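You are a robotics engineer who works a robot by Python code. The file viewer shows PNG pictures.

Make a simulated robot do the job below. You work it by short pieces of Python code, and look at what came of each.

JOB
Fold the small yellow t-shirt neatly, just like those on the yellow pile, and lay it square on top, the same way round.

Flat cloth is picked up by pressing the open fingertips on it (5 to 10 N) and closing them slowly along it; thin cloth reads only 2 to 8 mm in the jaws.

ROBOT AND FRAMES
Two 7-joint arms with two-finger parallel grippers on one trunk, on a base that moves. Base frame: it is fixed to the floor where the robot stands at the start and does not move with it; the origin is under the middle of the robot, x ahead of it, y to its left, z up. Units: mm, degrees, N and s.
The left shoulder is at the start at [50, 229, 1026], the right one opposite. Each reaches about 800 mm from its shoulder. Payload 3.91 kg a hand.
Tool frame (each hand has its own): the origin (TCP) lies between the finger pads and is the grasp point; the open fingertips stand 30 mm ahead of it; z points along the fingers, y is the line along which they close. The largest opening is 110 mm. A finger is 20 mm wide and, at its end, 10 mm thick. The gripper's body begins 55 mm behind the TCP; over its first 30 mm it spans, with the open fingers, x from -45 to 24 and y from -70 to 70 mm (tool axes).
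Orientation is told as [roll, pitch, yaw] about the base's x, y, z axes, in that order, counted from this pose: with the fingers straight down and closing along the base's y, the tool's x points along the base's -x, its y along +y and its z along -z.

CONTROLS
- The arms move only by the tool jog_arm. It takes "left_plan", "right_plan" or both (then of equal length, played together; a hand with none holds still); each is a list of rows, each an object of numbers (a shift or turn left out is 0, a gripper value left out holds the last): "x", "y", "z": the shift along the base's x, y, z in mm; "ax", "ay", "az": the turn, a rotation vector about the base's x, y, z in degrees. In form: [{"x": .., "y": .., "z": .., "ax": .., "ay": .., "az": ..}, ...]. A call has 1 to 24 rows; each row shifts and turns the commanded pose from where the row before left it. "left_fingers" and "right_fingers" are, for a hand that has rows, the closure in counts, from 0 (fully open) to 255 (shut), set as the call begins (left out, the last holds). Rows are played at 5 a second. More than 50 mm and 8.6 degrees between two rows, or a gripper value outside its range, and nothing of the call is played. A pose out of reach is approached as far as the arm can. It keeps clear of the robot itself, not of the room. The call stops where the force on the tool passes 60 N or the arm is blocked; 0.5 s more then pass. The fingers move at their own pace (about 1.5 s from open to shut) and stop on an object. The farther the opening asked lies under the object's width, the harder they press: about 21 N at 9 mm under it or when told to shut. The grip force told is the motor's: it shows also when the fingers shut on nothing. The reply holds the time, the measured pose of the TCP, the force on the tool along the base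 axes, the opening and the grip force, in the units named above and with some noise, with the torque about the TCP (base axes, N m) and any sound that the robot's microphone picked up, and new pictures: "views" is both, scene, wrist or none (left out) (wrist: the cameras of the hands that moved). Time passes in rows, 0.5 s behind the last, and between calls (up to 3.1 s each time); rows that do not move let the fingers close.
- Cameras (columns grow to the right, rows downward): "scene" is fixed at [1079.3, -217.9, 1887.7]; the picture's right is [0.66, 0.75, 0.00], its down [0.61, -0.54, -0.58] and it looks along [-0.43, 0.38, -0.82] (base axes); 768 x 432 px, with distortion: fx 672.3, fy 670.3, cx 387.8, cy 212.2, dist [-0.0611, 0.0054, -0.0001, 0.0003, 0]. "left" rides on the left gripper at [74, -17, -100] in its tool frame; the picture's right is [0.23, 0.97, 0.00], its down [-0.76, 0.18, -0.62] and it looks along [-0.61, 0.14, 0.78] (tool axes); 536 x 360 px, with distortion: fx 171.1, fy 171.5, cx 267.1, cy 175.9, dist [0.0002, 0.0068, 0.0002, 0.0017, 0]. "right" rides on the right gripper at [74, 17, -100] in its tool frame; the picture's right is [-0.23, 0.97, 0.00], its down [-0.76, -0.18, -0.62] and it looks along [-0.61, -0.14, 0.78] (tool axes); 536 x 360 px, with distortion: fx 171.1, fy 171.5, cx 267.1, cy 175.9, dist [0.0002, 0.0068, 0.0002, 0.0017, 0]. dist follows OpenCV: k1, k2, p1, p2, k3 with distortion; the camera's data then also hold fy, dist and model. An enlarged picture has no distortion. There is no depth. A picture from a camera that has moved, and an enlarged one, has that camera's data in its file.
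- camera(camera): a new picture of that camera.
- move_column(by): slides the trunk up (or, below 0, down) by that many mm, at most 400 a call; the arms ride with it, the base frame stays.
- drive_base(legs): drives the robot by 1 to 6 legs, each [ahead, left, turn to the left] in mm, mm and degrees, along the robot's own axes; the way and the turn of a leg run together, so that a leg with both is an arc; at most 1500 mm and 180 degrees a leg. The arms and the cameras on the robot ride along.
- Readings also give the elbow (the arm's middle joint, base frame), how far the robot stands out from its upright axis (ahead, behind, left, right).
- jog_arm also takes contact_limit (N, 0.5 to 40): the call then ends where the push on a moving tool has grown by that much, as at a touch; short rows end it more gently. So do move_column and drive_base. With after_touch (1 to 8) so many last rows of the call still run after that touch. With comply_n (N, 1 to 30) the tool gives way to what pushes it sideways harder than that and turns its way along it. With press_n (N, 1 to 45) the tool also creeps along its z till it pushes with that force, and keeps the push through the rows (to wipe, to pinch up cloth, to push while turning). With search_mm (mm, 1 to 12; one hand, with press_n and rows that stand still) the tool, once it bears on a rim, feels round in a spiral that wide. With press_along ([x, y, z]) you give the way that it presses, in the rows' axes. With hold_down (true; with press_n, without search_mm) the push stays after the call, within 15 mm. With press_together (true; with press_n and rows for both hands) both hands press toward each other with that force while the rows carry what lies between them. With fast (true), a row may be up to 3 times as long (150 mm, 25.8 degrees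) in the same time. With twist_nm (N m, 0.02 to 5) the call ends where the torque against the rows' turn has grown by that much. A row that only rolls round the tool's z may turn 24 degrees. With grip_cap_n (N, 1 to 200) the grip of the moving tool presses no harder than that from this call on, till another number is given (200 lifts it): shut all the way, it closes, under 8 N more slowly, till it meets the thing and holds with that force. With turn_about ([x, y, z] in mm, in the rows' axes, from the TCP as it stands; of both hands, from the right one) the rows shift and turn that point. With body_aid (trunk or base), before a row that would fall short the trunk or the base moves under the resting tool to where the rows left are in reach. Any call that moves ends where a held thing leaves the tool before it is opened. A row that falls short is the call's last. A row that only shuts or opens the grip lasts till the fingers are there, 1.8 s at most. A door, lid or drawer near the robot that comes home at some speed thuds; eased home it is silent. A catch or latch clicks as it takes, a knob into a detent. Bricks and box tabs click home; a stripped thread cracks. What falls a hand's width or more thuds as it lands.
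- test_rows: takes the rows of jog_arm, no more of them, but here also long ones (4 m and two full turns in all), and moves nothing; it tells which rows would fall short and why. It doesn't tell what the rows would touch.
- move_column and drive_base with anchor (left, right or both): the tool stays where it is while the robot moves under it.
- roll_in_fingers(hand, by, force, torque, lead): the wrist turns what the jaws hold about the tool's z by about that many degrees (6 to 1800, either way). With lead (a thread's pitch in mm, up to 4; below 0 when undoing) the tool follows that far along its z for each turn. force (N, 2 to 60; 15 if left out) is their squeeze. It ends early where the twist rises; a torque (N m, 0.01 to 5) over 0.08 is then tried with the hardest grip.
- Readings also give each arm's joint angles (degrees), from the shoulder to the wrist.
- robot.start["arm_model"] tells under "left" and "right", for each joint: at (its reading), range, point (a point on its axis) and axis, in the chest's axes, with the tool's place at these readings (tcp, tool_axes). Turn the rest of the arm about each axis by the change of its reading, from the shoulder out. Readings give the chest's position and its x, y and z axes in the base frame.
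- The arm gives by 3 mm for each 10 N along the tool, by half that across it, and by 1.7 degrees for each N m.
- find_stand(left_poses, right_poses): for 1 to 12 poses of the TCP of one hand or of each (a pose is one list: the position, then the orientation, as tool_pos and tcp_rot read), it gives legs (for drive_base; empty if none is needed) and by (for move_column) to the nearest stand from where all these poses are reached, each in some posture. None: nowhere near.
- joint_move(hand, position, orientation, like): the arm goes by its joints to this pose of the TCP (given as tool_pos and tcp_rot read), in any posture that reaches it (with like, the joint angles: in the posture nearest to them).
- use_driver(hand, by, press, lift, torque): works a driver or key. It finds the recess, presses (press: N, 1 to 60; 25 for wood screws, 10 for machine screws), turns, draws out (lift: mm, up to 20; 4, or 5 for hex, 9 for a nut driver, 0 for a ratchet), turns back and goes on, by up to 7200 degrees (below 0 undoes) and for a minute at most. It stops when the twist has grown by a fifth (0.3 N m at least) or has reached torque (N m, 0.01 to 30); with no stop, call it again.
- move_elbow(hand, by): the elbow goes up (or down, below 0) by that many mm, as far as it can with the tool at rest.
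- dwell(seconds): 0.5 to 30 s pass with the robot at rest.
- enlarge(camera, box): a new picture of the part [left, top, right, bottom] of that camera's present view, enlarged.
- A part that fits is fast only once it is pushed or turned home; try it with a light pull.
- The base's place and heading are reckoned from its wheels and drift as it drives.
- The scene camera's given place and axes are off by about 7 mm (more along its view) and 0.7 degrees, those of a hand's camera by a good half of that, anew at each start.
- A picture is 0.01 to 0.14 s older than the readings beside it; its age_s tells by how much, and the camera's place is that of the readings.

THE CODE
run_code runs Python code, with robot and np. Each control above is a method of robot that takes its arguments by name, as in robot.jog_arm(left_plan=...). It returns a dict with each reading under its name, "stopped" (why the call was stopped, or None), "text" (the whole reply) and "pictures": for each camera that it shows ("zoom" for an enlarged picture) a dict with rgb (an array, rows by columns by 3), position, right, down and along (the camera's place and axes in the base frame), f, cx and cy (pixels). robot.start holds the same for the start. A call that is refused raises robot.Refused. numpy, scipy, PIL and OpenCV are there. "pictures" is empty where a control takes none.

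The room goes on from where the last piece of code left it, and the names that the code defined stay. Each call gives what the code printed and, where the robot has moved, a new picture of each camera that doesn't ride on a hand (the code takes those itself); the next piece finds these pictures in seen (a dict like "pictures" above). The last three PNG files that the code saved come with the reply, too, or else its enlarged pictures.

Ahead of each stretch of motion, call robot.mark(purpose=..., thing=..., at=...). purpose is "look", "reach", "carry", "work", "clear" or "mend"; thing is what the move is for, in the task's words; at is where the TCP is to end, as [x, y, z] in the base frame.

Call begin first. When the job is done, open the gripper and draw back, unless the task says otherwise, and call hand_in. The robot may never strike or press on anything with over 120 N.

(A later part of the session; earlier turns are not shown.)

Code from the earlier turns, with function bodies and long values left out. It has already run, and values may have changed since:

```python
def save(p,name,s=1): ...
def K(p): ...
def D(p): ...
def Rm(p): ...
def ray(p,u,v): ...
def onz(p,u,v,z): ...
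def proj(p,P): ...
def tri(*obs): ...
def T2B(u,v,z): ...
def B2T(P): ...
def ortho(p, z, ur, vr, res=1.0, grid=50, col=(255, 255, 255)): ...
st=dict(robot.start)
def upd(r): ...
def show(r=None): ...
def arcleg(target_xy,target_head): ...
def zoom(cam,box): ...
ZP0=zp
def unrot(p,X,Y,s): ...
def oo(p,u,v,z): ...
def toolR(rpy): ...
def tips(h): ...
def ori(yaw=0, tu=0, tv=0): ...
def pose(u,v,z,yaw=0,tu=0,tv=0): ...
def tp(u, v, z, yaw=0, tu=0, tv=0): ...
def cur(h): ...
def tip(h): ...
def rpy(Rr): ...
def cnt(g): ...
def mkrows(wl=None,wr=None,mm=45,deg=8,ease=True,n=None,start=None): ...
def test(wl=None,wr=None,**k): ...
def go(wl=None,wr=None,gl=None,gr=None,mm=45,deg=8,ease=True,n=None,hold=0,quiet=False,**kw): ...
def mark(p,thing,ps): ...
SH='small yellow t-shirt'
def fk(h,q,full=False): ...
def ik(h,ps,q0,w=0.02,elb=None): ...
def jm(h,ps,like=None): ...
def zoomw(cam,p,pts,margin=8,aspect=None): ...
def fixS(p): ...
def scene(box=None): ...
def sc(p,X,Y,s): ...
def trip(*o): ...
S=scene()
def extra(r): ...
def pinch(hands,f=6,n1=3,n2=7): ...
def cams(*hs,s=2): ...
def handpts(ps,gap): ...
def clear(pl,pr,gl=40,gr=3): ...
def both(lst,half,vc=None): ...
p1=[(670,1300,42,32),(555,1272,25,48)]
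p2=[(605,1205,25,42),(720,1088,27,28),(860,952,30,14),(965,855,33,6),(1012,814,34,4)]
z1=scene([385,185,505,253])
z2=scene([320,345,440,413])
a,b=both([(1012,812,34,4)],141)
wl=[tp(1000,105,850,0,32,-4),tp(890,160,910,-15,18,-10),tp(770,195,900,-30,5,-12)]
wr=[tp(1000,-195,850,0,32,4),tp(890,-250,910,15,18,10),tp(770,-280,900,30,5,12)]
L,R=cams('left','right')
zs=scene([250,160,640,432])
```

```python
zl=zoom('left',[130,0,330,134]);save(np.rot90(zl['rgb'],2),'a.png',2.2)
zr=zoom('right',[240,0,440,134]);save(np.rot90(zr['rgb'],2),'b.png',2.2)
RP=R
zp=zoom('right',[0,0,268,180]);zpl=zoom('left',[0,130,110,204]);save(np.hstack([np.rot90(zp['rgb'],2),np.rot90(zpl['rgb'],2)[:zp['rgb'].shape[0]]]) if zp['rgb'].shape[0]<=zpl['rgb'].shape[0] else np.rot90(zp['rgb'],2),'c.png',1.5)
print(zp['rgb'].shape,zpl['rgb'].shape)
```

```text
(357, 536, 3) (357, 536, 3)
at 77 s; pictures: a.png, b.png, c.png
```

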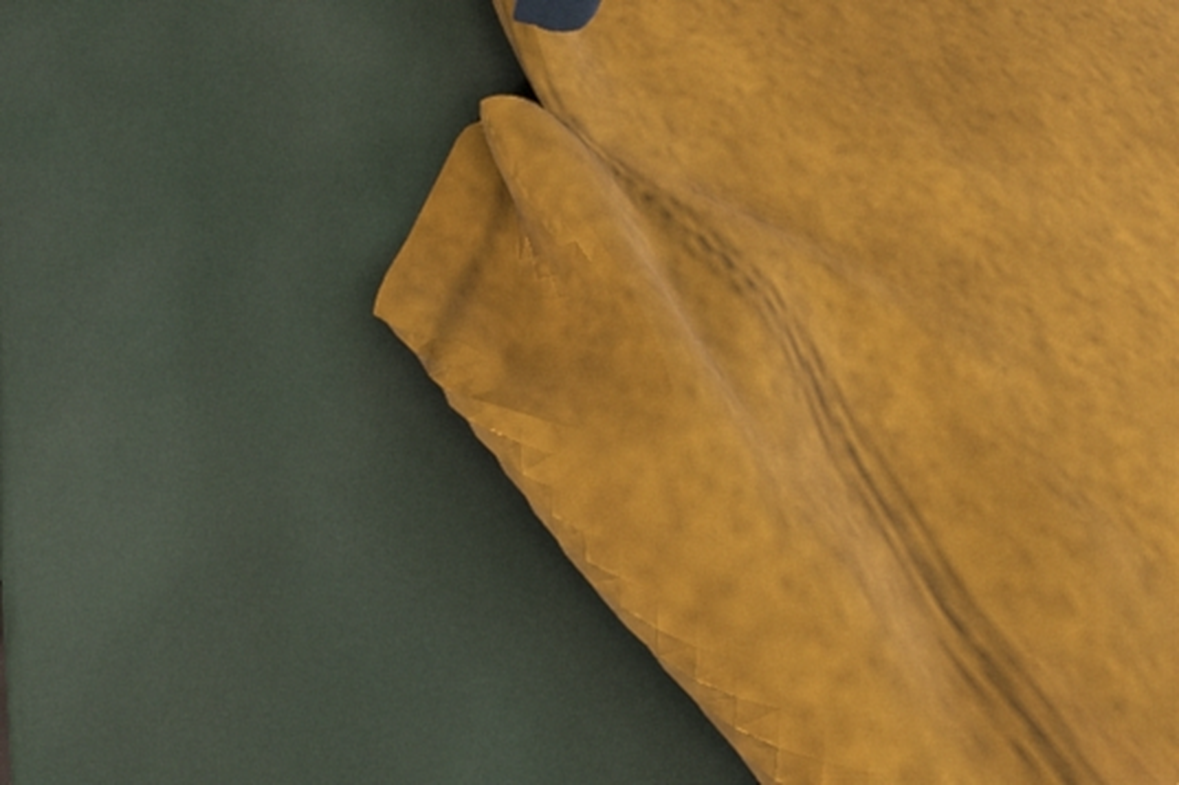

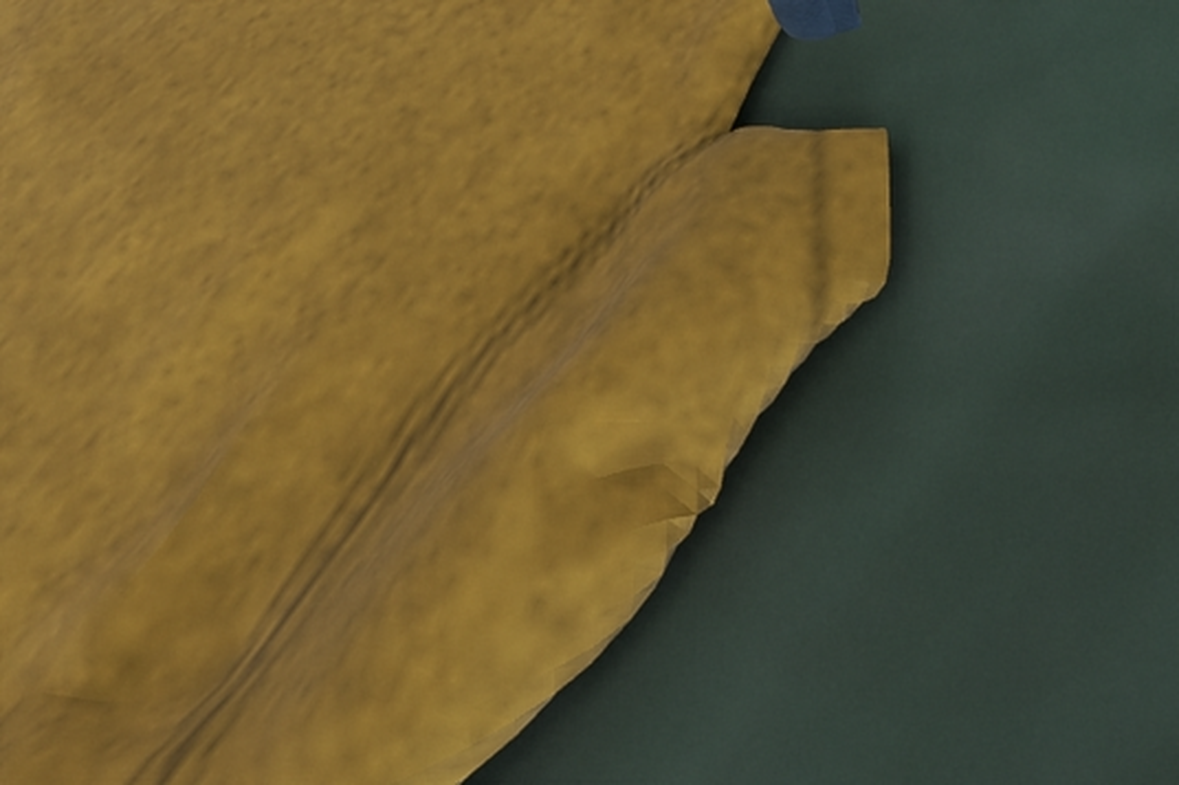

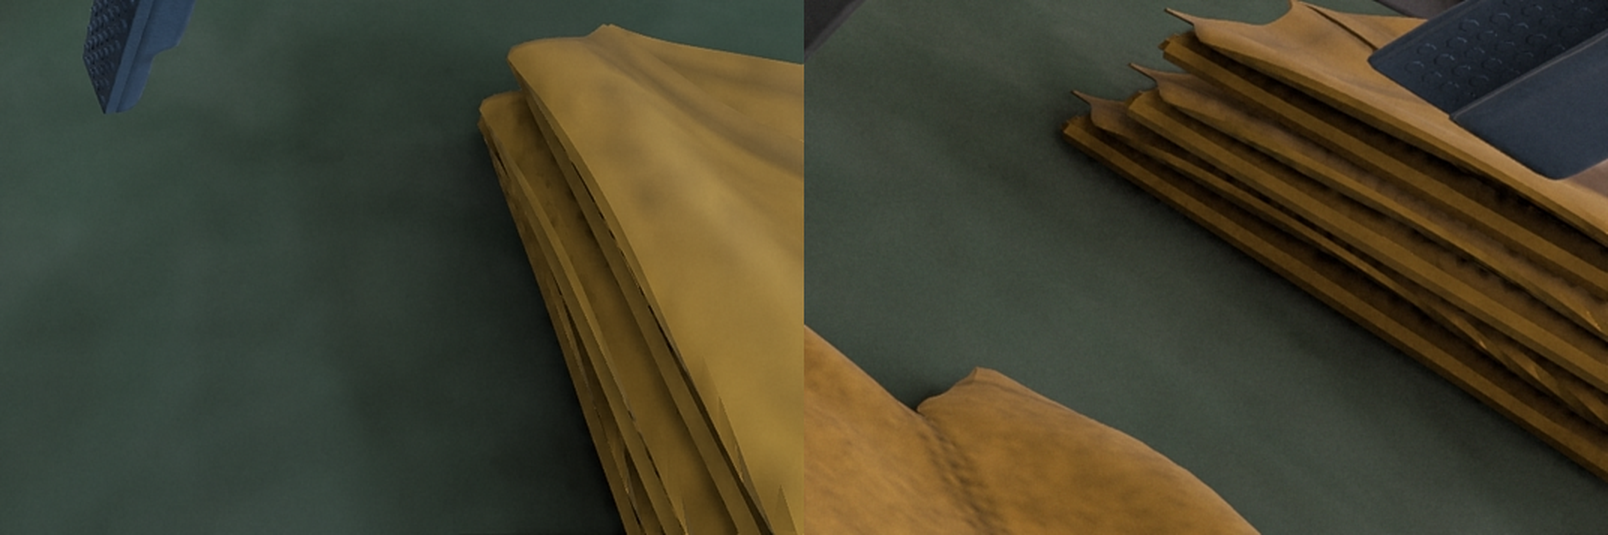

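```python
print('pile collar tip L',trip(unrot(zp,610,25,1.5),unrot(zpl,1168-804,10,1.5),unrot(ZP0,328,98,2.5)),trip(unrot(zp,610,25,1.5),unrot(ZP0,328,98,2.5)))
print('pile shoulder L',trip(unrot(zp,509,52,1.5),unrot(ZP0,272,165,2.5)))
save(np.hstack([ortho(zl,806,(620,820),(60,220),0.35),ortho(zs,806,(620,820),(60,220),0.35),ortho(zr,806,(620,820),(-280,-120),0.35)]),'o.png')
```

```text
pile collar tip L (array([ 883.7, -475.4,  843.2]), array([4.7, 9.1, 4.7])) (array([ 879.6, -476. ,  840.8]), array([0.8, 0.8]))
pile shoulder L (array([ 859.9, -440.3,  841.1]), array([0.8, 0.8]))
at 77 s; pictures: o.png
```

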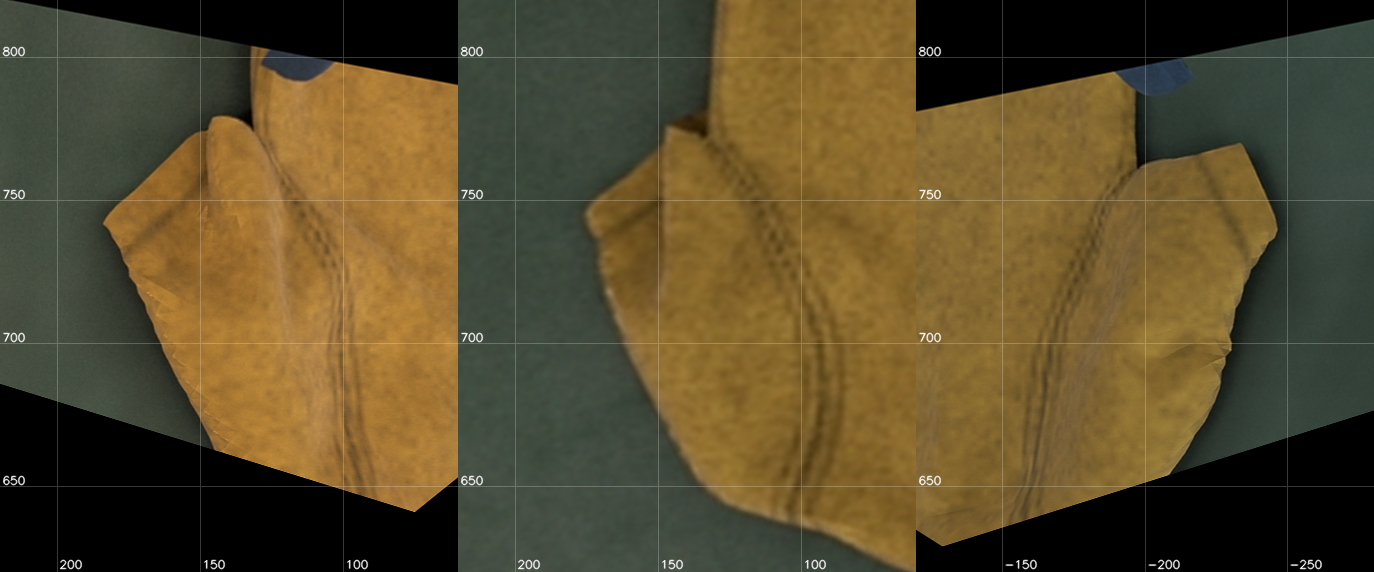

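```python
wl=[tp(722,175,860,15,2,-3),tp(712,166,814,26,0,0)]
wr=[tp(725,-245,860,-12,2,3),tp(717,-231,814,-23,0,0)]
mark('reach',SH,wl[-1]);go(wl,wr,gl=38,gr=38,mm=25)
def closeups(hs,name='a.png',box=(168,70,368,204),s=1.4):
    zz=[zoom(h,box) for h in hs];save(np.hstack([np.rot90(z['rgb'],2) for z in zz]),name,s);return zz
zz=closeups(['left','right'])
zs=scene([250,160,640,432]);save(zs,'b.png',1.8)
```

```text
["left joints allow a turn about the tool's z of: [250.0, -110.0]", "right joints allow a turn about the tool's z of: [90.0, -260.0]"]
stopped: None t 79.6 {}
left T [711.7 165.9 843.9] rot [0.0, 0.0, 47.3] F [0.4, -0.2, 0.2] gap 37.8 gf 0.0 elb [ 517.  392. 1071.] q [ 57.  54. -75. 108.  68. -84.  79.]
right T [ 716.6 -231.4  844.2] rot [0.2, 0.1, -1.6] F [0.1, 0.1, 0.0] gap 38.3 gf 0.0 elb [ 562. -489. 1051.] q [ 59.  40. -77. 105.  66. -88.  85.]
at 80 s; pictures: scene, a.png, b.png
```

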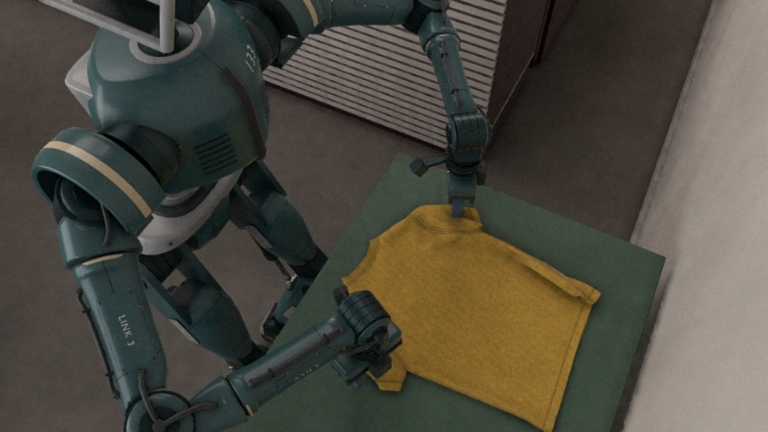

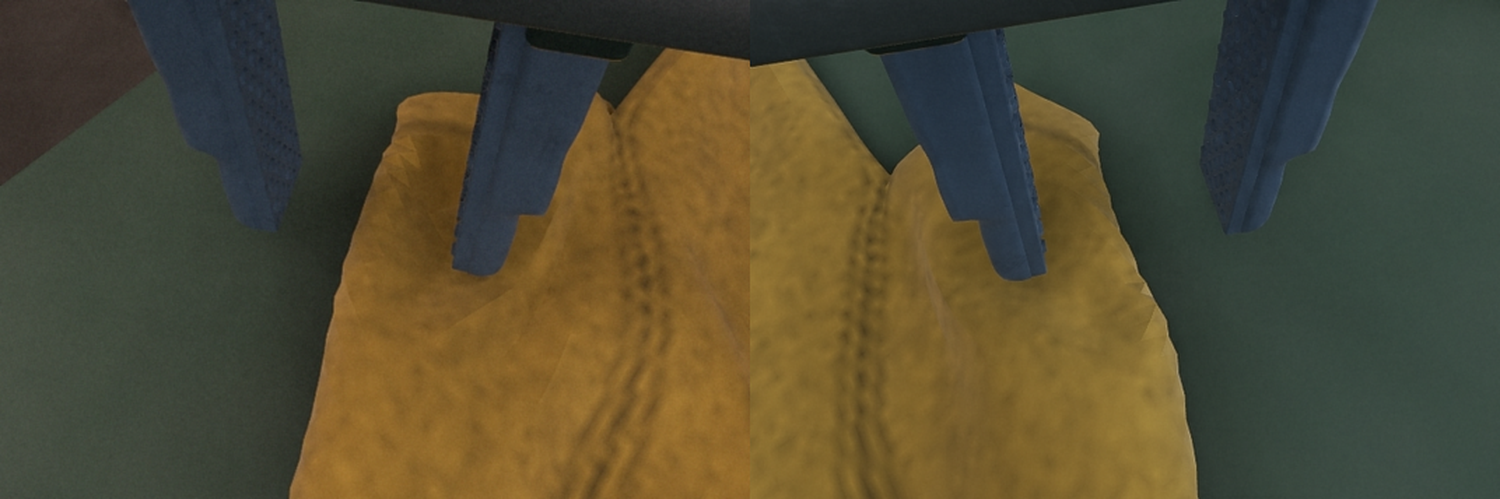

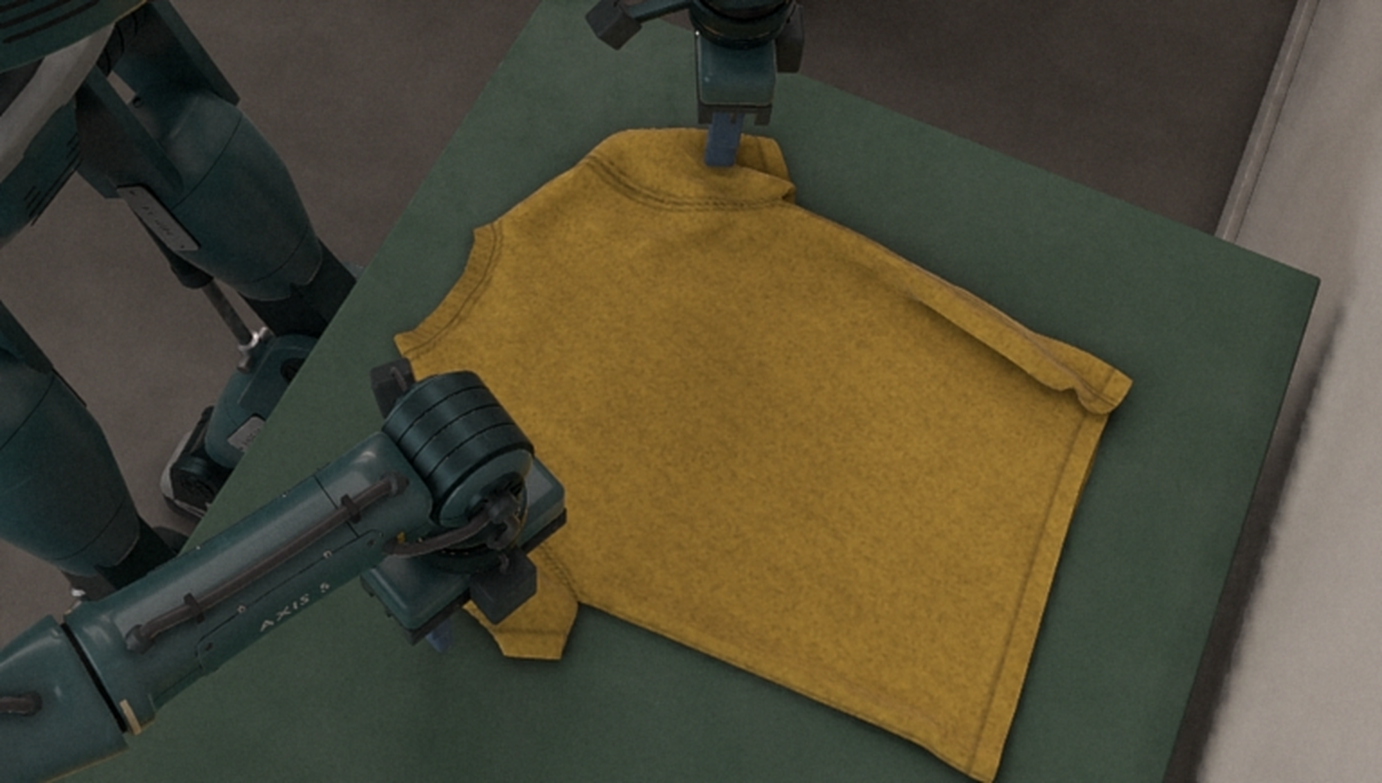

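```python
def out(side,d,z,t,p0,yaw):
    n=np.array([-np.sin(np.radians(yaw)),np.cos(np.radians(yaw))])*side
    return tp(p0[0]+n[0]*d,p0[1]+n[1]*d,z,yaw,t*n[0],t*n[1])
wl=[out(1,-3,835,8,(712,166),26),out(1,-18,872,22,(712,166),26)]
wr=[out(-1,-3,835,8,(717,-231),-23),out(-1,-14,866,22,(717,-231),-23)]
rr=test(wl,wr,mm=20)
mark('reach',SH,tp(712,166,804));pinch(['left','right'],f=5,n1=4)
if 'every row' in rr['text']:
    mark('work',SH,wl[-1]);go(wl,wr,mm=20)
    zz=closeups(['left','right'],box=(118,10,418,210))
    zs=scene([250,160,640,432]);save(zs,'b.png',1.8)
```

```text
5 rows: every row is in reach
press None ['left_mean force: [0.2, -0.14, 0.09]', 'right_mean force: [0.1, 0.17, 0.14]'] [('left', array([712. , 165.9, 805.7]), [0.4, -0.1, 0.5]), ('right', array([ 717.5, -231.9,  805.7]), [-0.1, 0.2, 0.1])]
close None ['left_mean force: [-0.04, -0.37, 4.95]', 'right_mean force: [0.01, -0.15, 4.98]'] [('left', array([712.3, 165.6, 803.9]), [0.0, -0.4, 4.9], 2.3, 21.0), ('right', array([ 717.4, -231.8,  800.1]), [0.0, 0.0, 4.9], 0.0, 15.2)]
["left joints allow a turn about the tool's z of: [260.0, -80.0]", "right joints allow a turn about the tool's z of: [80.0, -260.0]"]
stopped: None t 85.7 {}
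left T [724.8 140.  898. ] rot [22.1, 0.1, 47.3] F [0.0, -0.2, -0.3] gap 2.3 gf 21.1 elb [ 591.  327. 1093.] q [  71.   38.  -83.   98.   73. -109.   86.]
right T [ 726.3 -207.6  891.8] rot [-22.1, -0.2, -1.8] F [0.0, 0.2, -0.1] gap 0.0 gf 14.6 elb [ 625. -412. 1090.] q [  73.   24.  -87.   92.   75. -109.   91.]
at 87 s; pictures: scene, a.png, b.png
```

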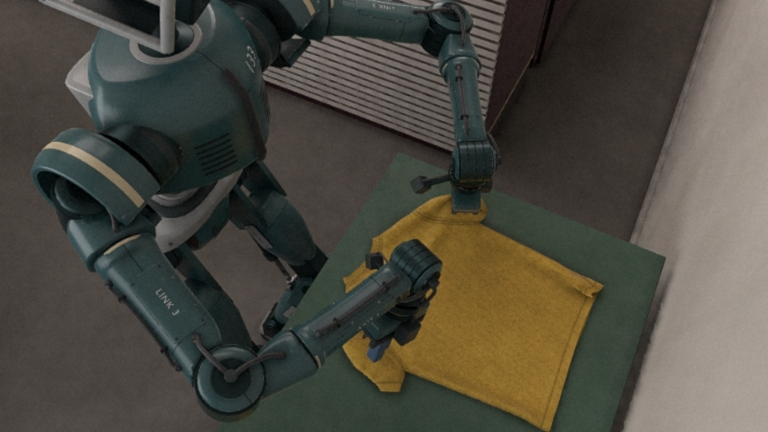

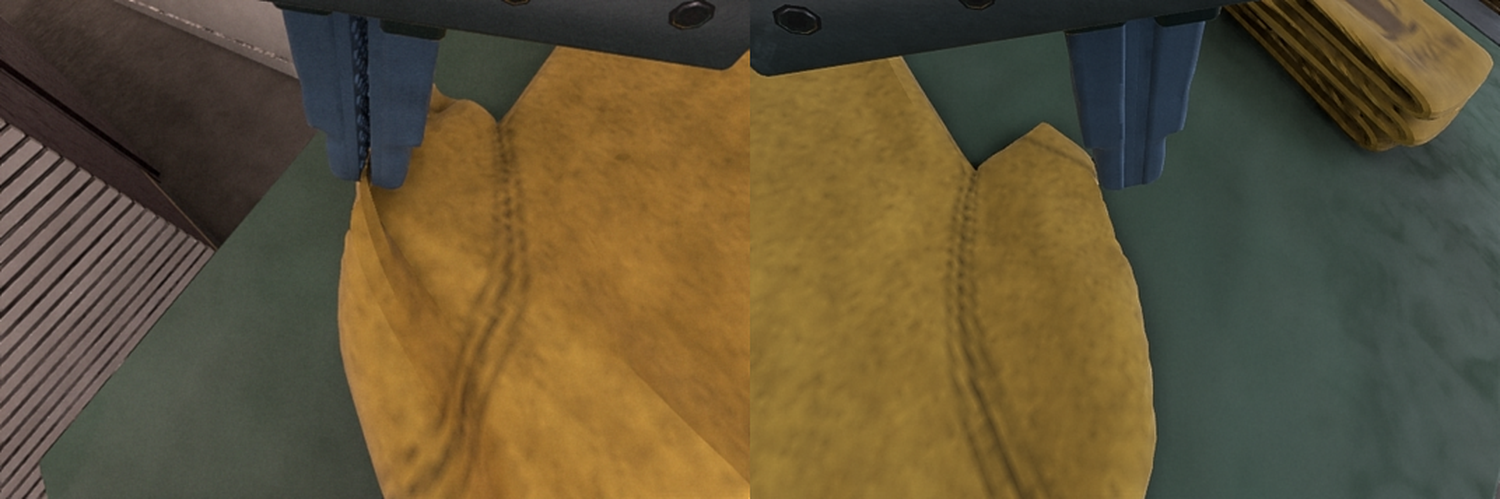

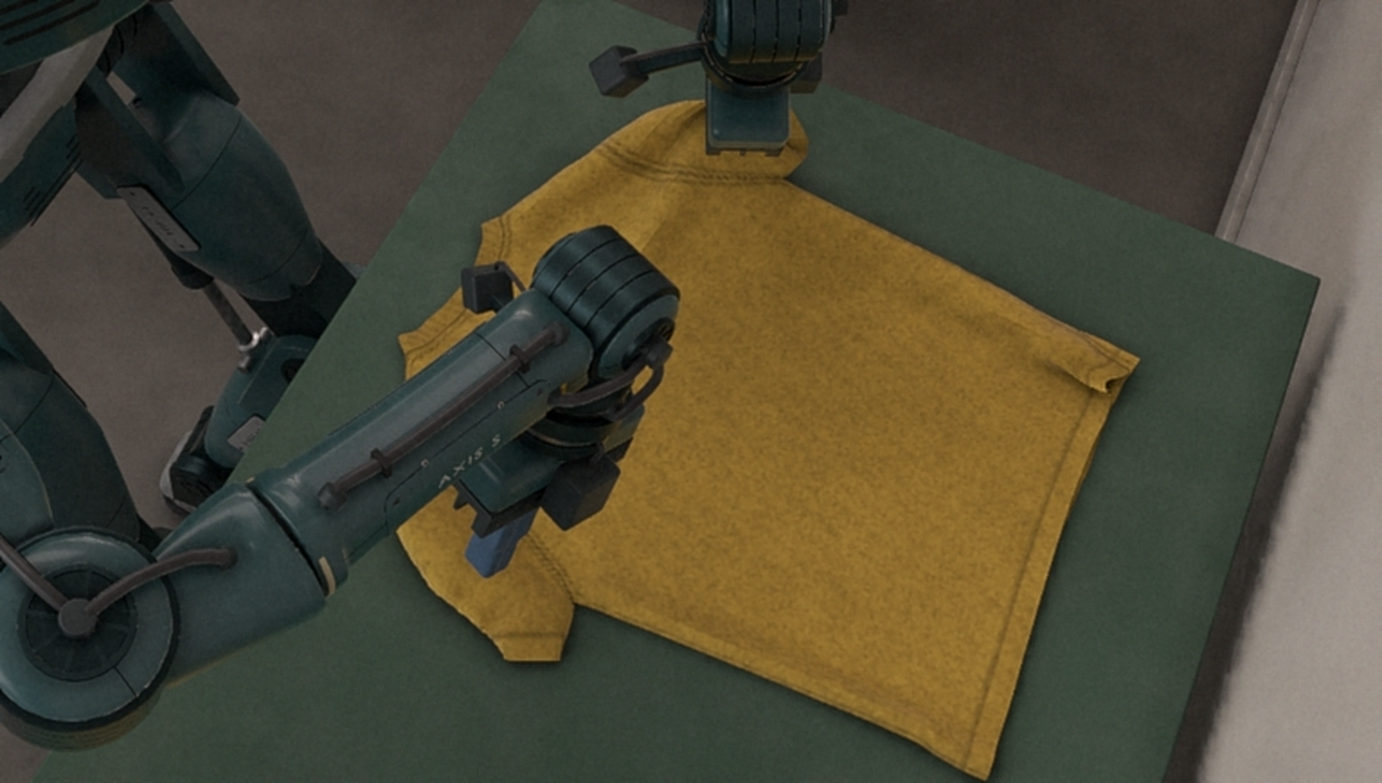

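```python
def pinch(hands,f=6,n1=4,n2=7):
    for i in range(4):
        a={h+'_plan':[{'x':0}]*(n1 if i==0 else 3) for h in hands}
        r=upd(robot.jog_arm(**a,press_n=f,press_along=[0,0,-1]));print('press',r['stopped'],[(h,tip(h).round(1),st[h+'_ft_force']) for h in hands])
        if all(st[h+'_ft_force'][2]>0.6*f for h in hands): break
    a={h+'_plan':[{'x':0}]*n2 for h in hands};a.update({h+'_fingers':255 for h in hands})
    r=upd(robot.jog_arm(**a,press_n=f,press_along=[0,0,-1]));print('close',r['stopped'],[(h,tip(h).round(1),st[h+'_ft_force'],st[h+'_finger_gap'],st[h+'_grip_force']) for h in hands])
    return all(st[h+'_finger_gap']>1.0 for h in hands)
wr=[tp(716,-228,830,-23,-2,-4),tp(717,-229,806,-23,0,0)]
mark('mend',SH,wr[-1]);go(None,wr,gr=40,mm=16,quiet=True)
zz=closeups(['right'],'c.png',s=2)
ok=pinch(['right'],f=6)
if ok:
    wr=[out(-1,-3,835,8,(717,-229),-23),out(-1,-14,866,22,(717,-229),-23)]
    mark('work',SH,wr[-1]);go(None,wr,mm=20)
L,R=cams('left','right')
```

```text
["right joints allow a turn about the tool's z of: [90.0, -260.0]"]
press None [('right', array([ 717.6, -228.2,  801.3]), [-0.7, -1.1, 6.5])]
close None [('right', array([ 717.7, -227.9,  801.6]), [0.2, 0.3, 5.9], 2.5, 21.3)]
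["right joints allow a turn about the tool's z of: [80.0, -260.0]"]
stopped: None t 93.2 {}
left T [724.8 140.  897.9] rot [22.0, 0.1, 47.3] F [0.2, -0.1, -0.5] gap 2.3 gf 20.4 elb [ 591.  327. 1093.] q [  71.   38.  -83.   99.   73. -109.   86.]
right T [ 727.1 -206.6  891.2] rot [-21.9, 0.0, -1.9] F [0.2, 0.3, -0.1] gap 2.4 gf 21.2 elb [ 629. -411. 1105.] q [  76.   24.  -91.   92.   78. -106.   92.]
at 94 s; pictures: scene, c.png, l.png, r.png
```

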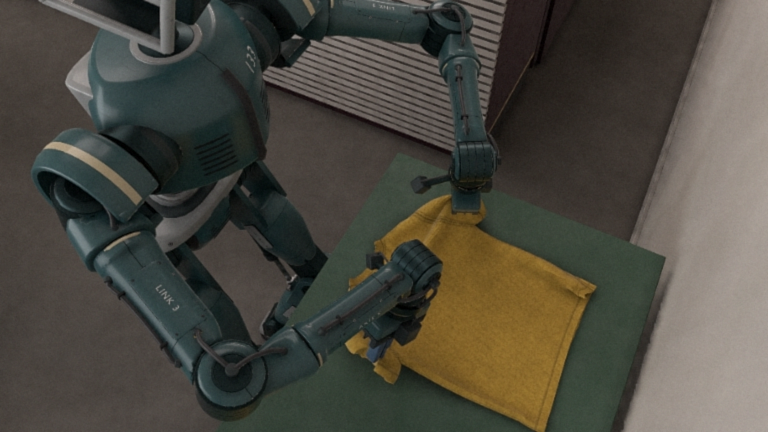

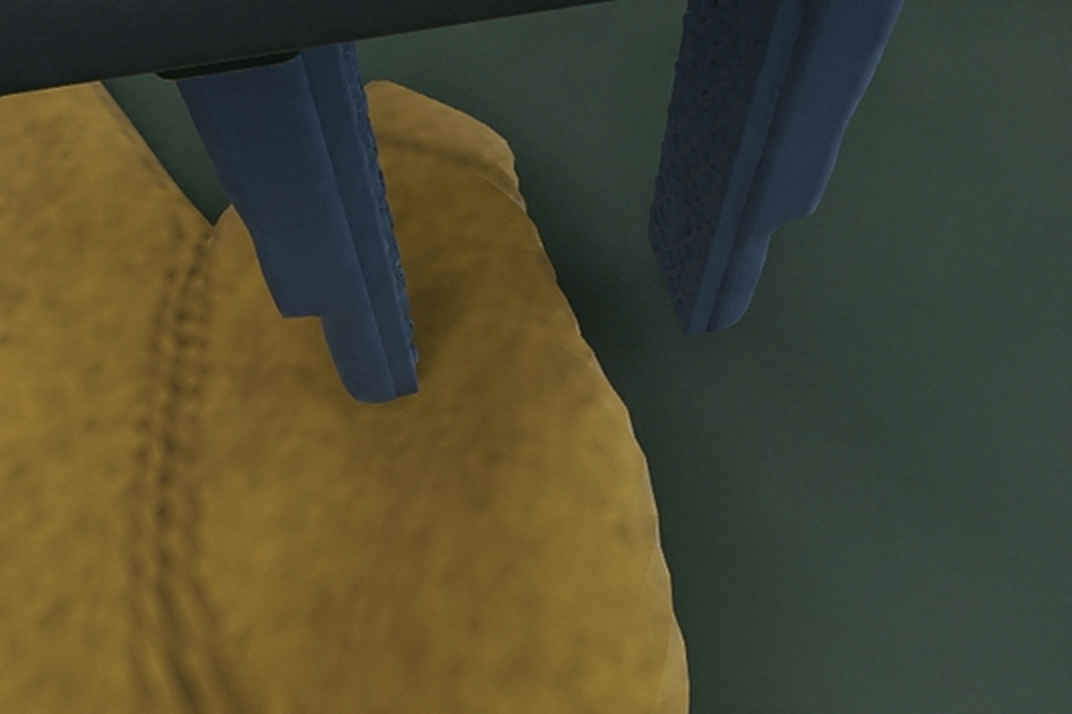

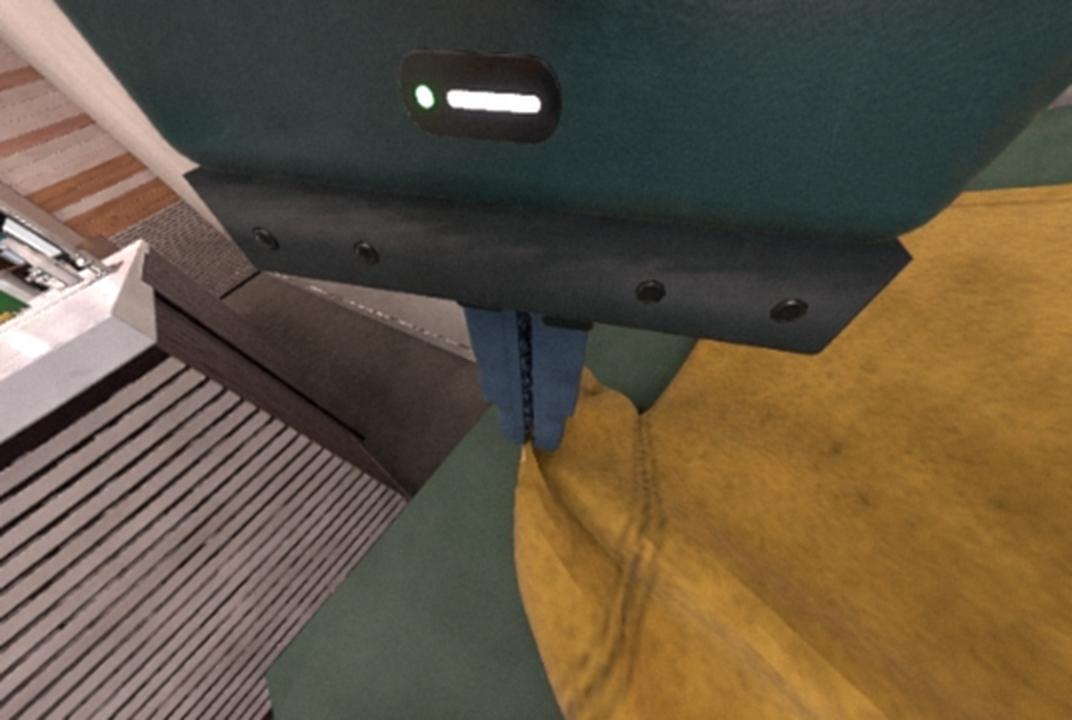

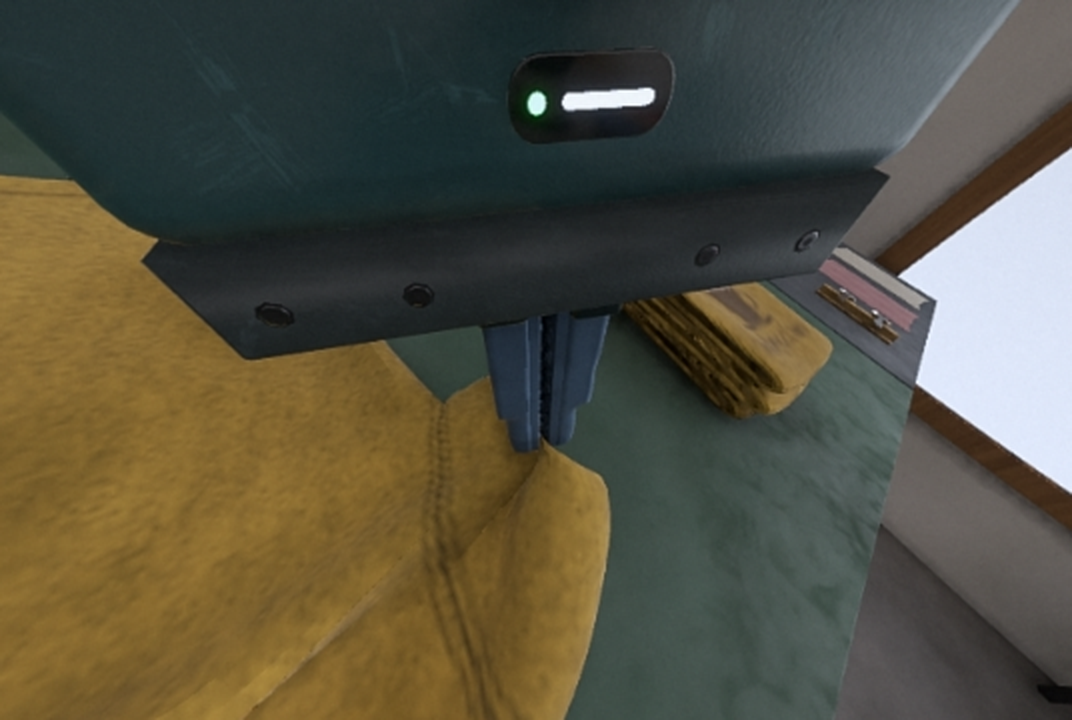

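```python
z2=scene([310,320,440,394]);save(z2,'a.png',1.8)
z1=scene([400,175,530,249]);save(z1,'b.png',1.8)
zz=closeups(['left','right'],'c.png',box=(168,0,398,170),s=1.5)
```

```text
at 94 s; pictures: a.png, b.png, c.png
```

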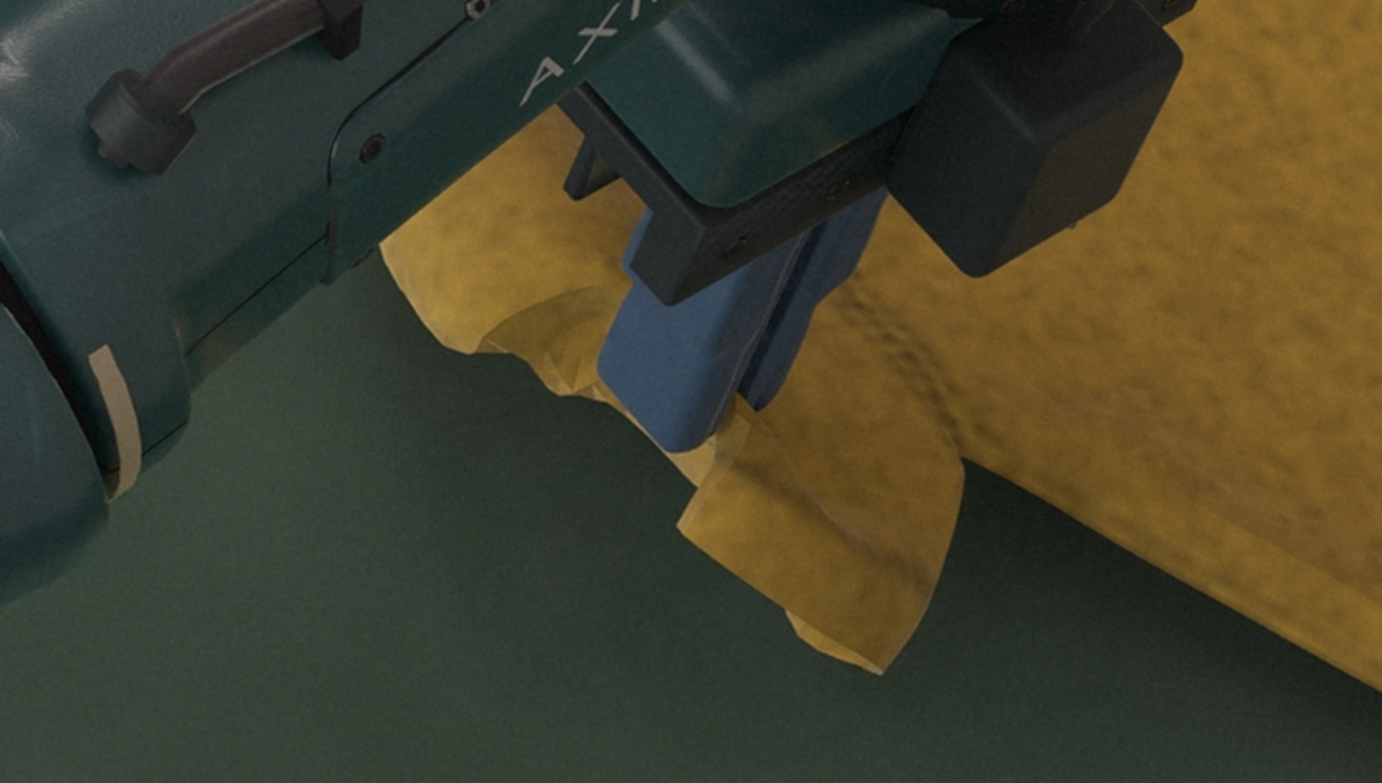

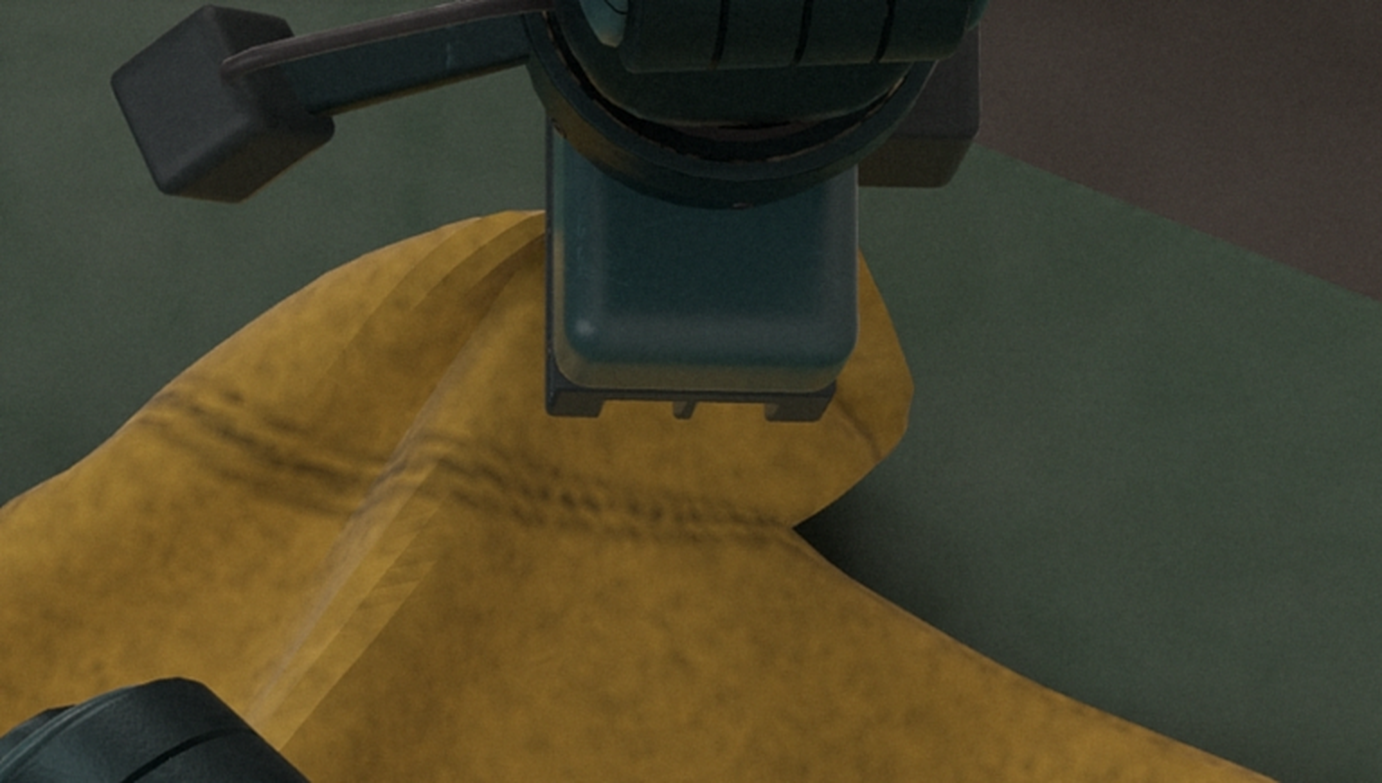

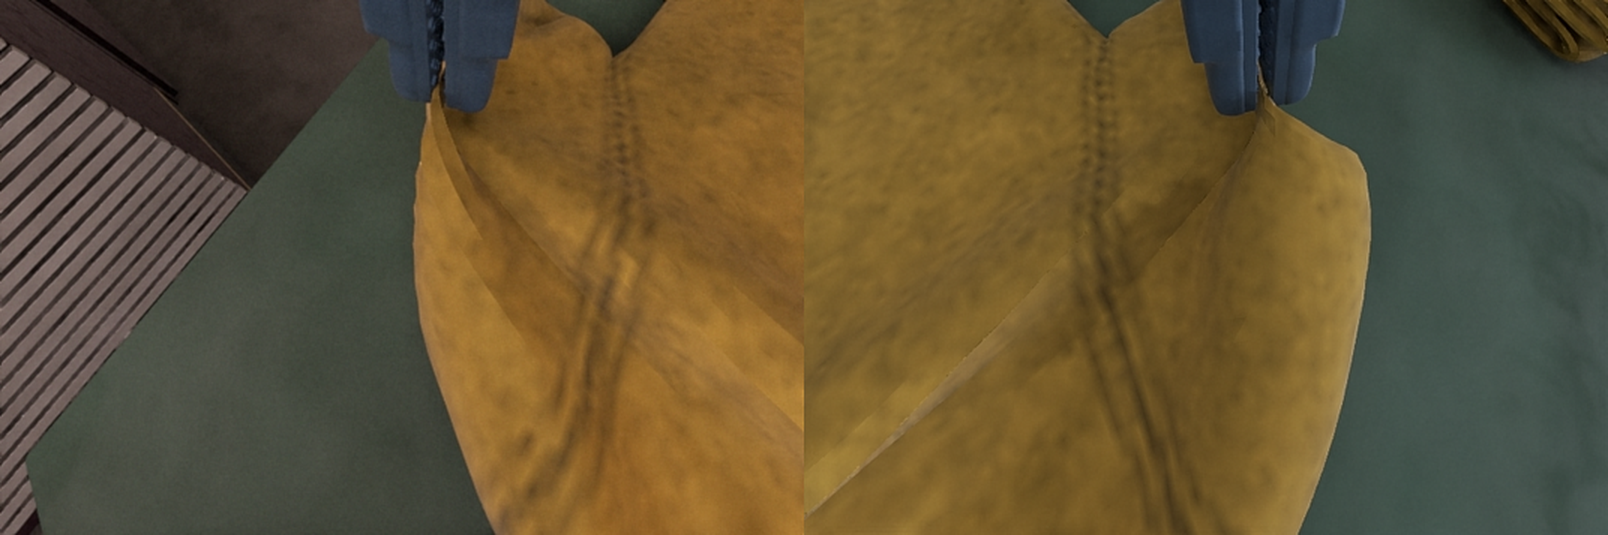

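```python
wl=[tp(714,130,910,26,-9,18)];wr=[tp(716,-196,905,-23,-8,-19)]
rr=test(wl,wr,mm=20)
mark('work',SH,wl[-1]);go(wl,wr,mm=20)
z2=scene([310,310,440,384]);save(z2,'a.png',1.8)
zz=closeups(['left','right'],'c.png',box=(168,0,398,170),s=1.5)
```

```text
4 rows: every row is in reach
["left joints allow a turn about the tool's z of: [260.0, -80.0]", "right joints allow a turn about the tool's z of: [70.0, -260.0]"]
stopped: None t 95.0 {}
left T [718.4 120.9 938.1] rot [20.3, 0.3, 47.3] F [0.1, 0.0, 0.2] gap 2.3 gf 21.0 elb [ 604.  325. 1143.] q [  83.   37.  -92.  102.   84. -106.   91.]
right T [ 719.7 -185.9  932.4] rot [-20.9, 0.0, -1.5] F [0.0, 0.2, -0.2] gap 2.4 gf 21.2 elb [ 640. -401. 1160.] q [  88.   22.  -99.   94.   89. -102.   96.]
at 96 s; pictures: scene, a.png, c.png
```

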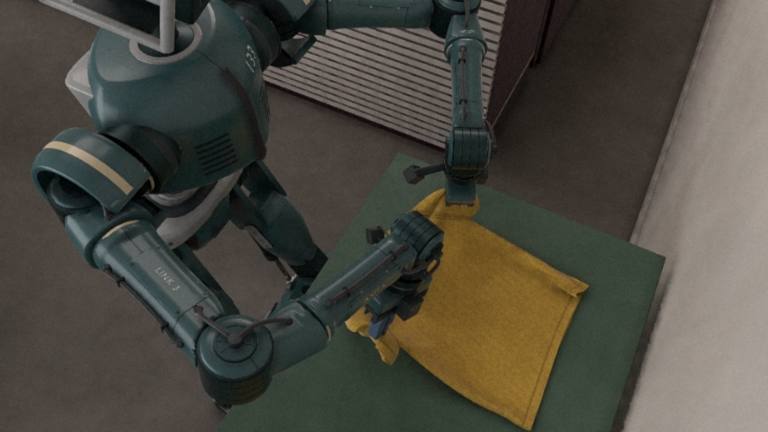

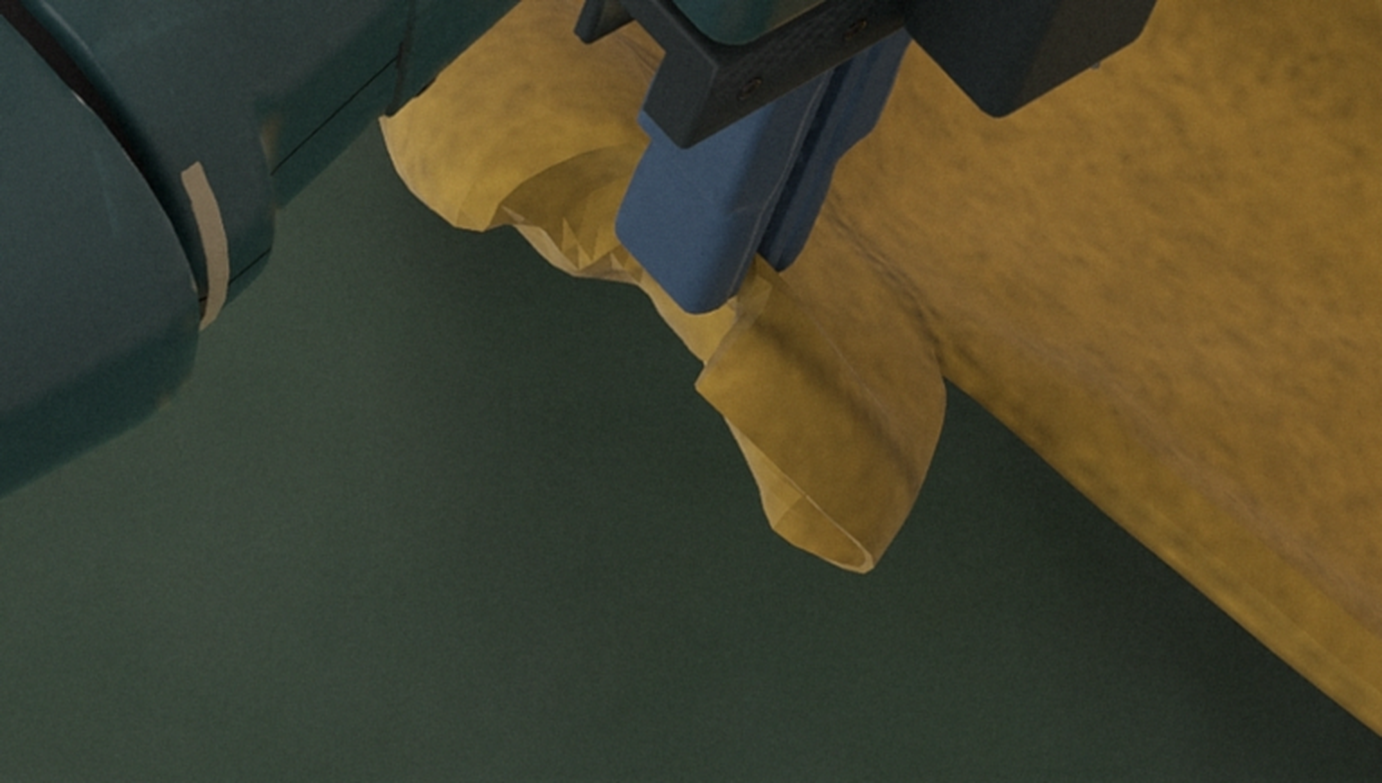

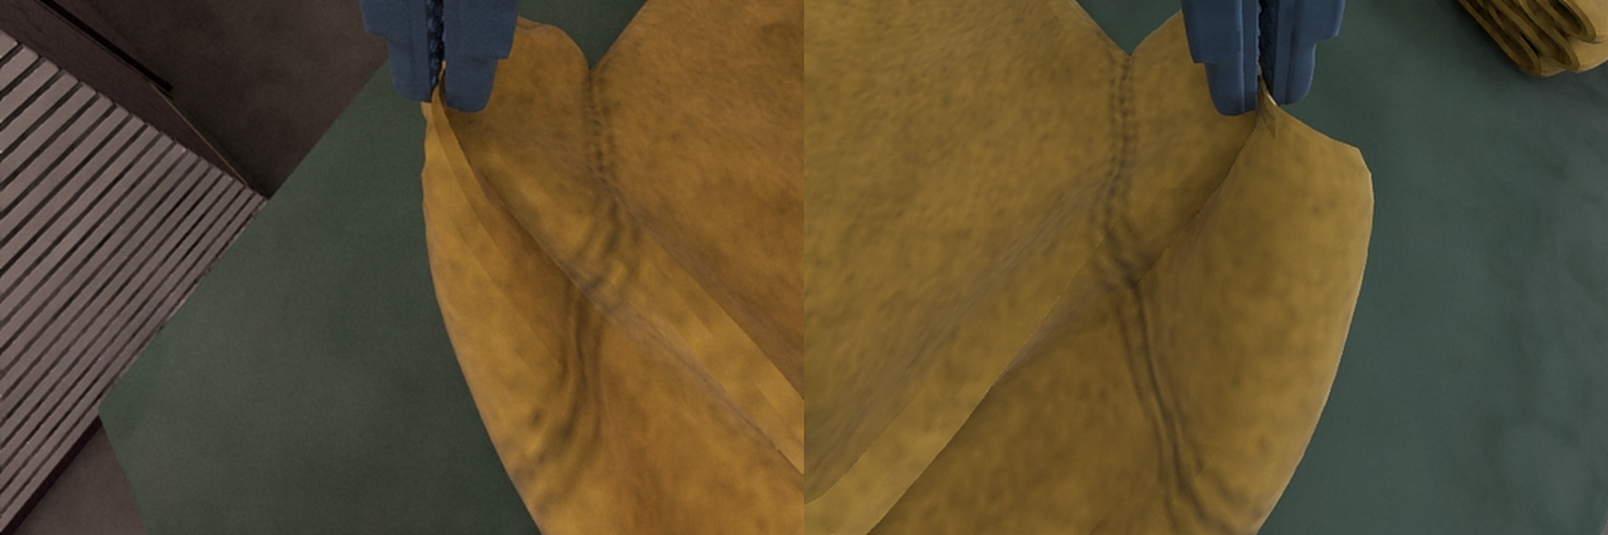

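```python
L,R=cams('left','right')
zs=scene([250,160,640,432]);save(zs,'b.png',1.8)
```

```text
at 96 s; pictures: l.png, r.png, b.png
```

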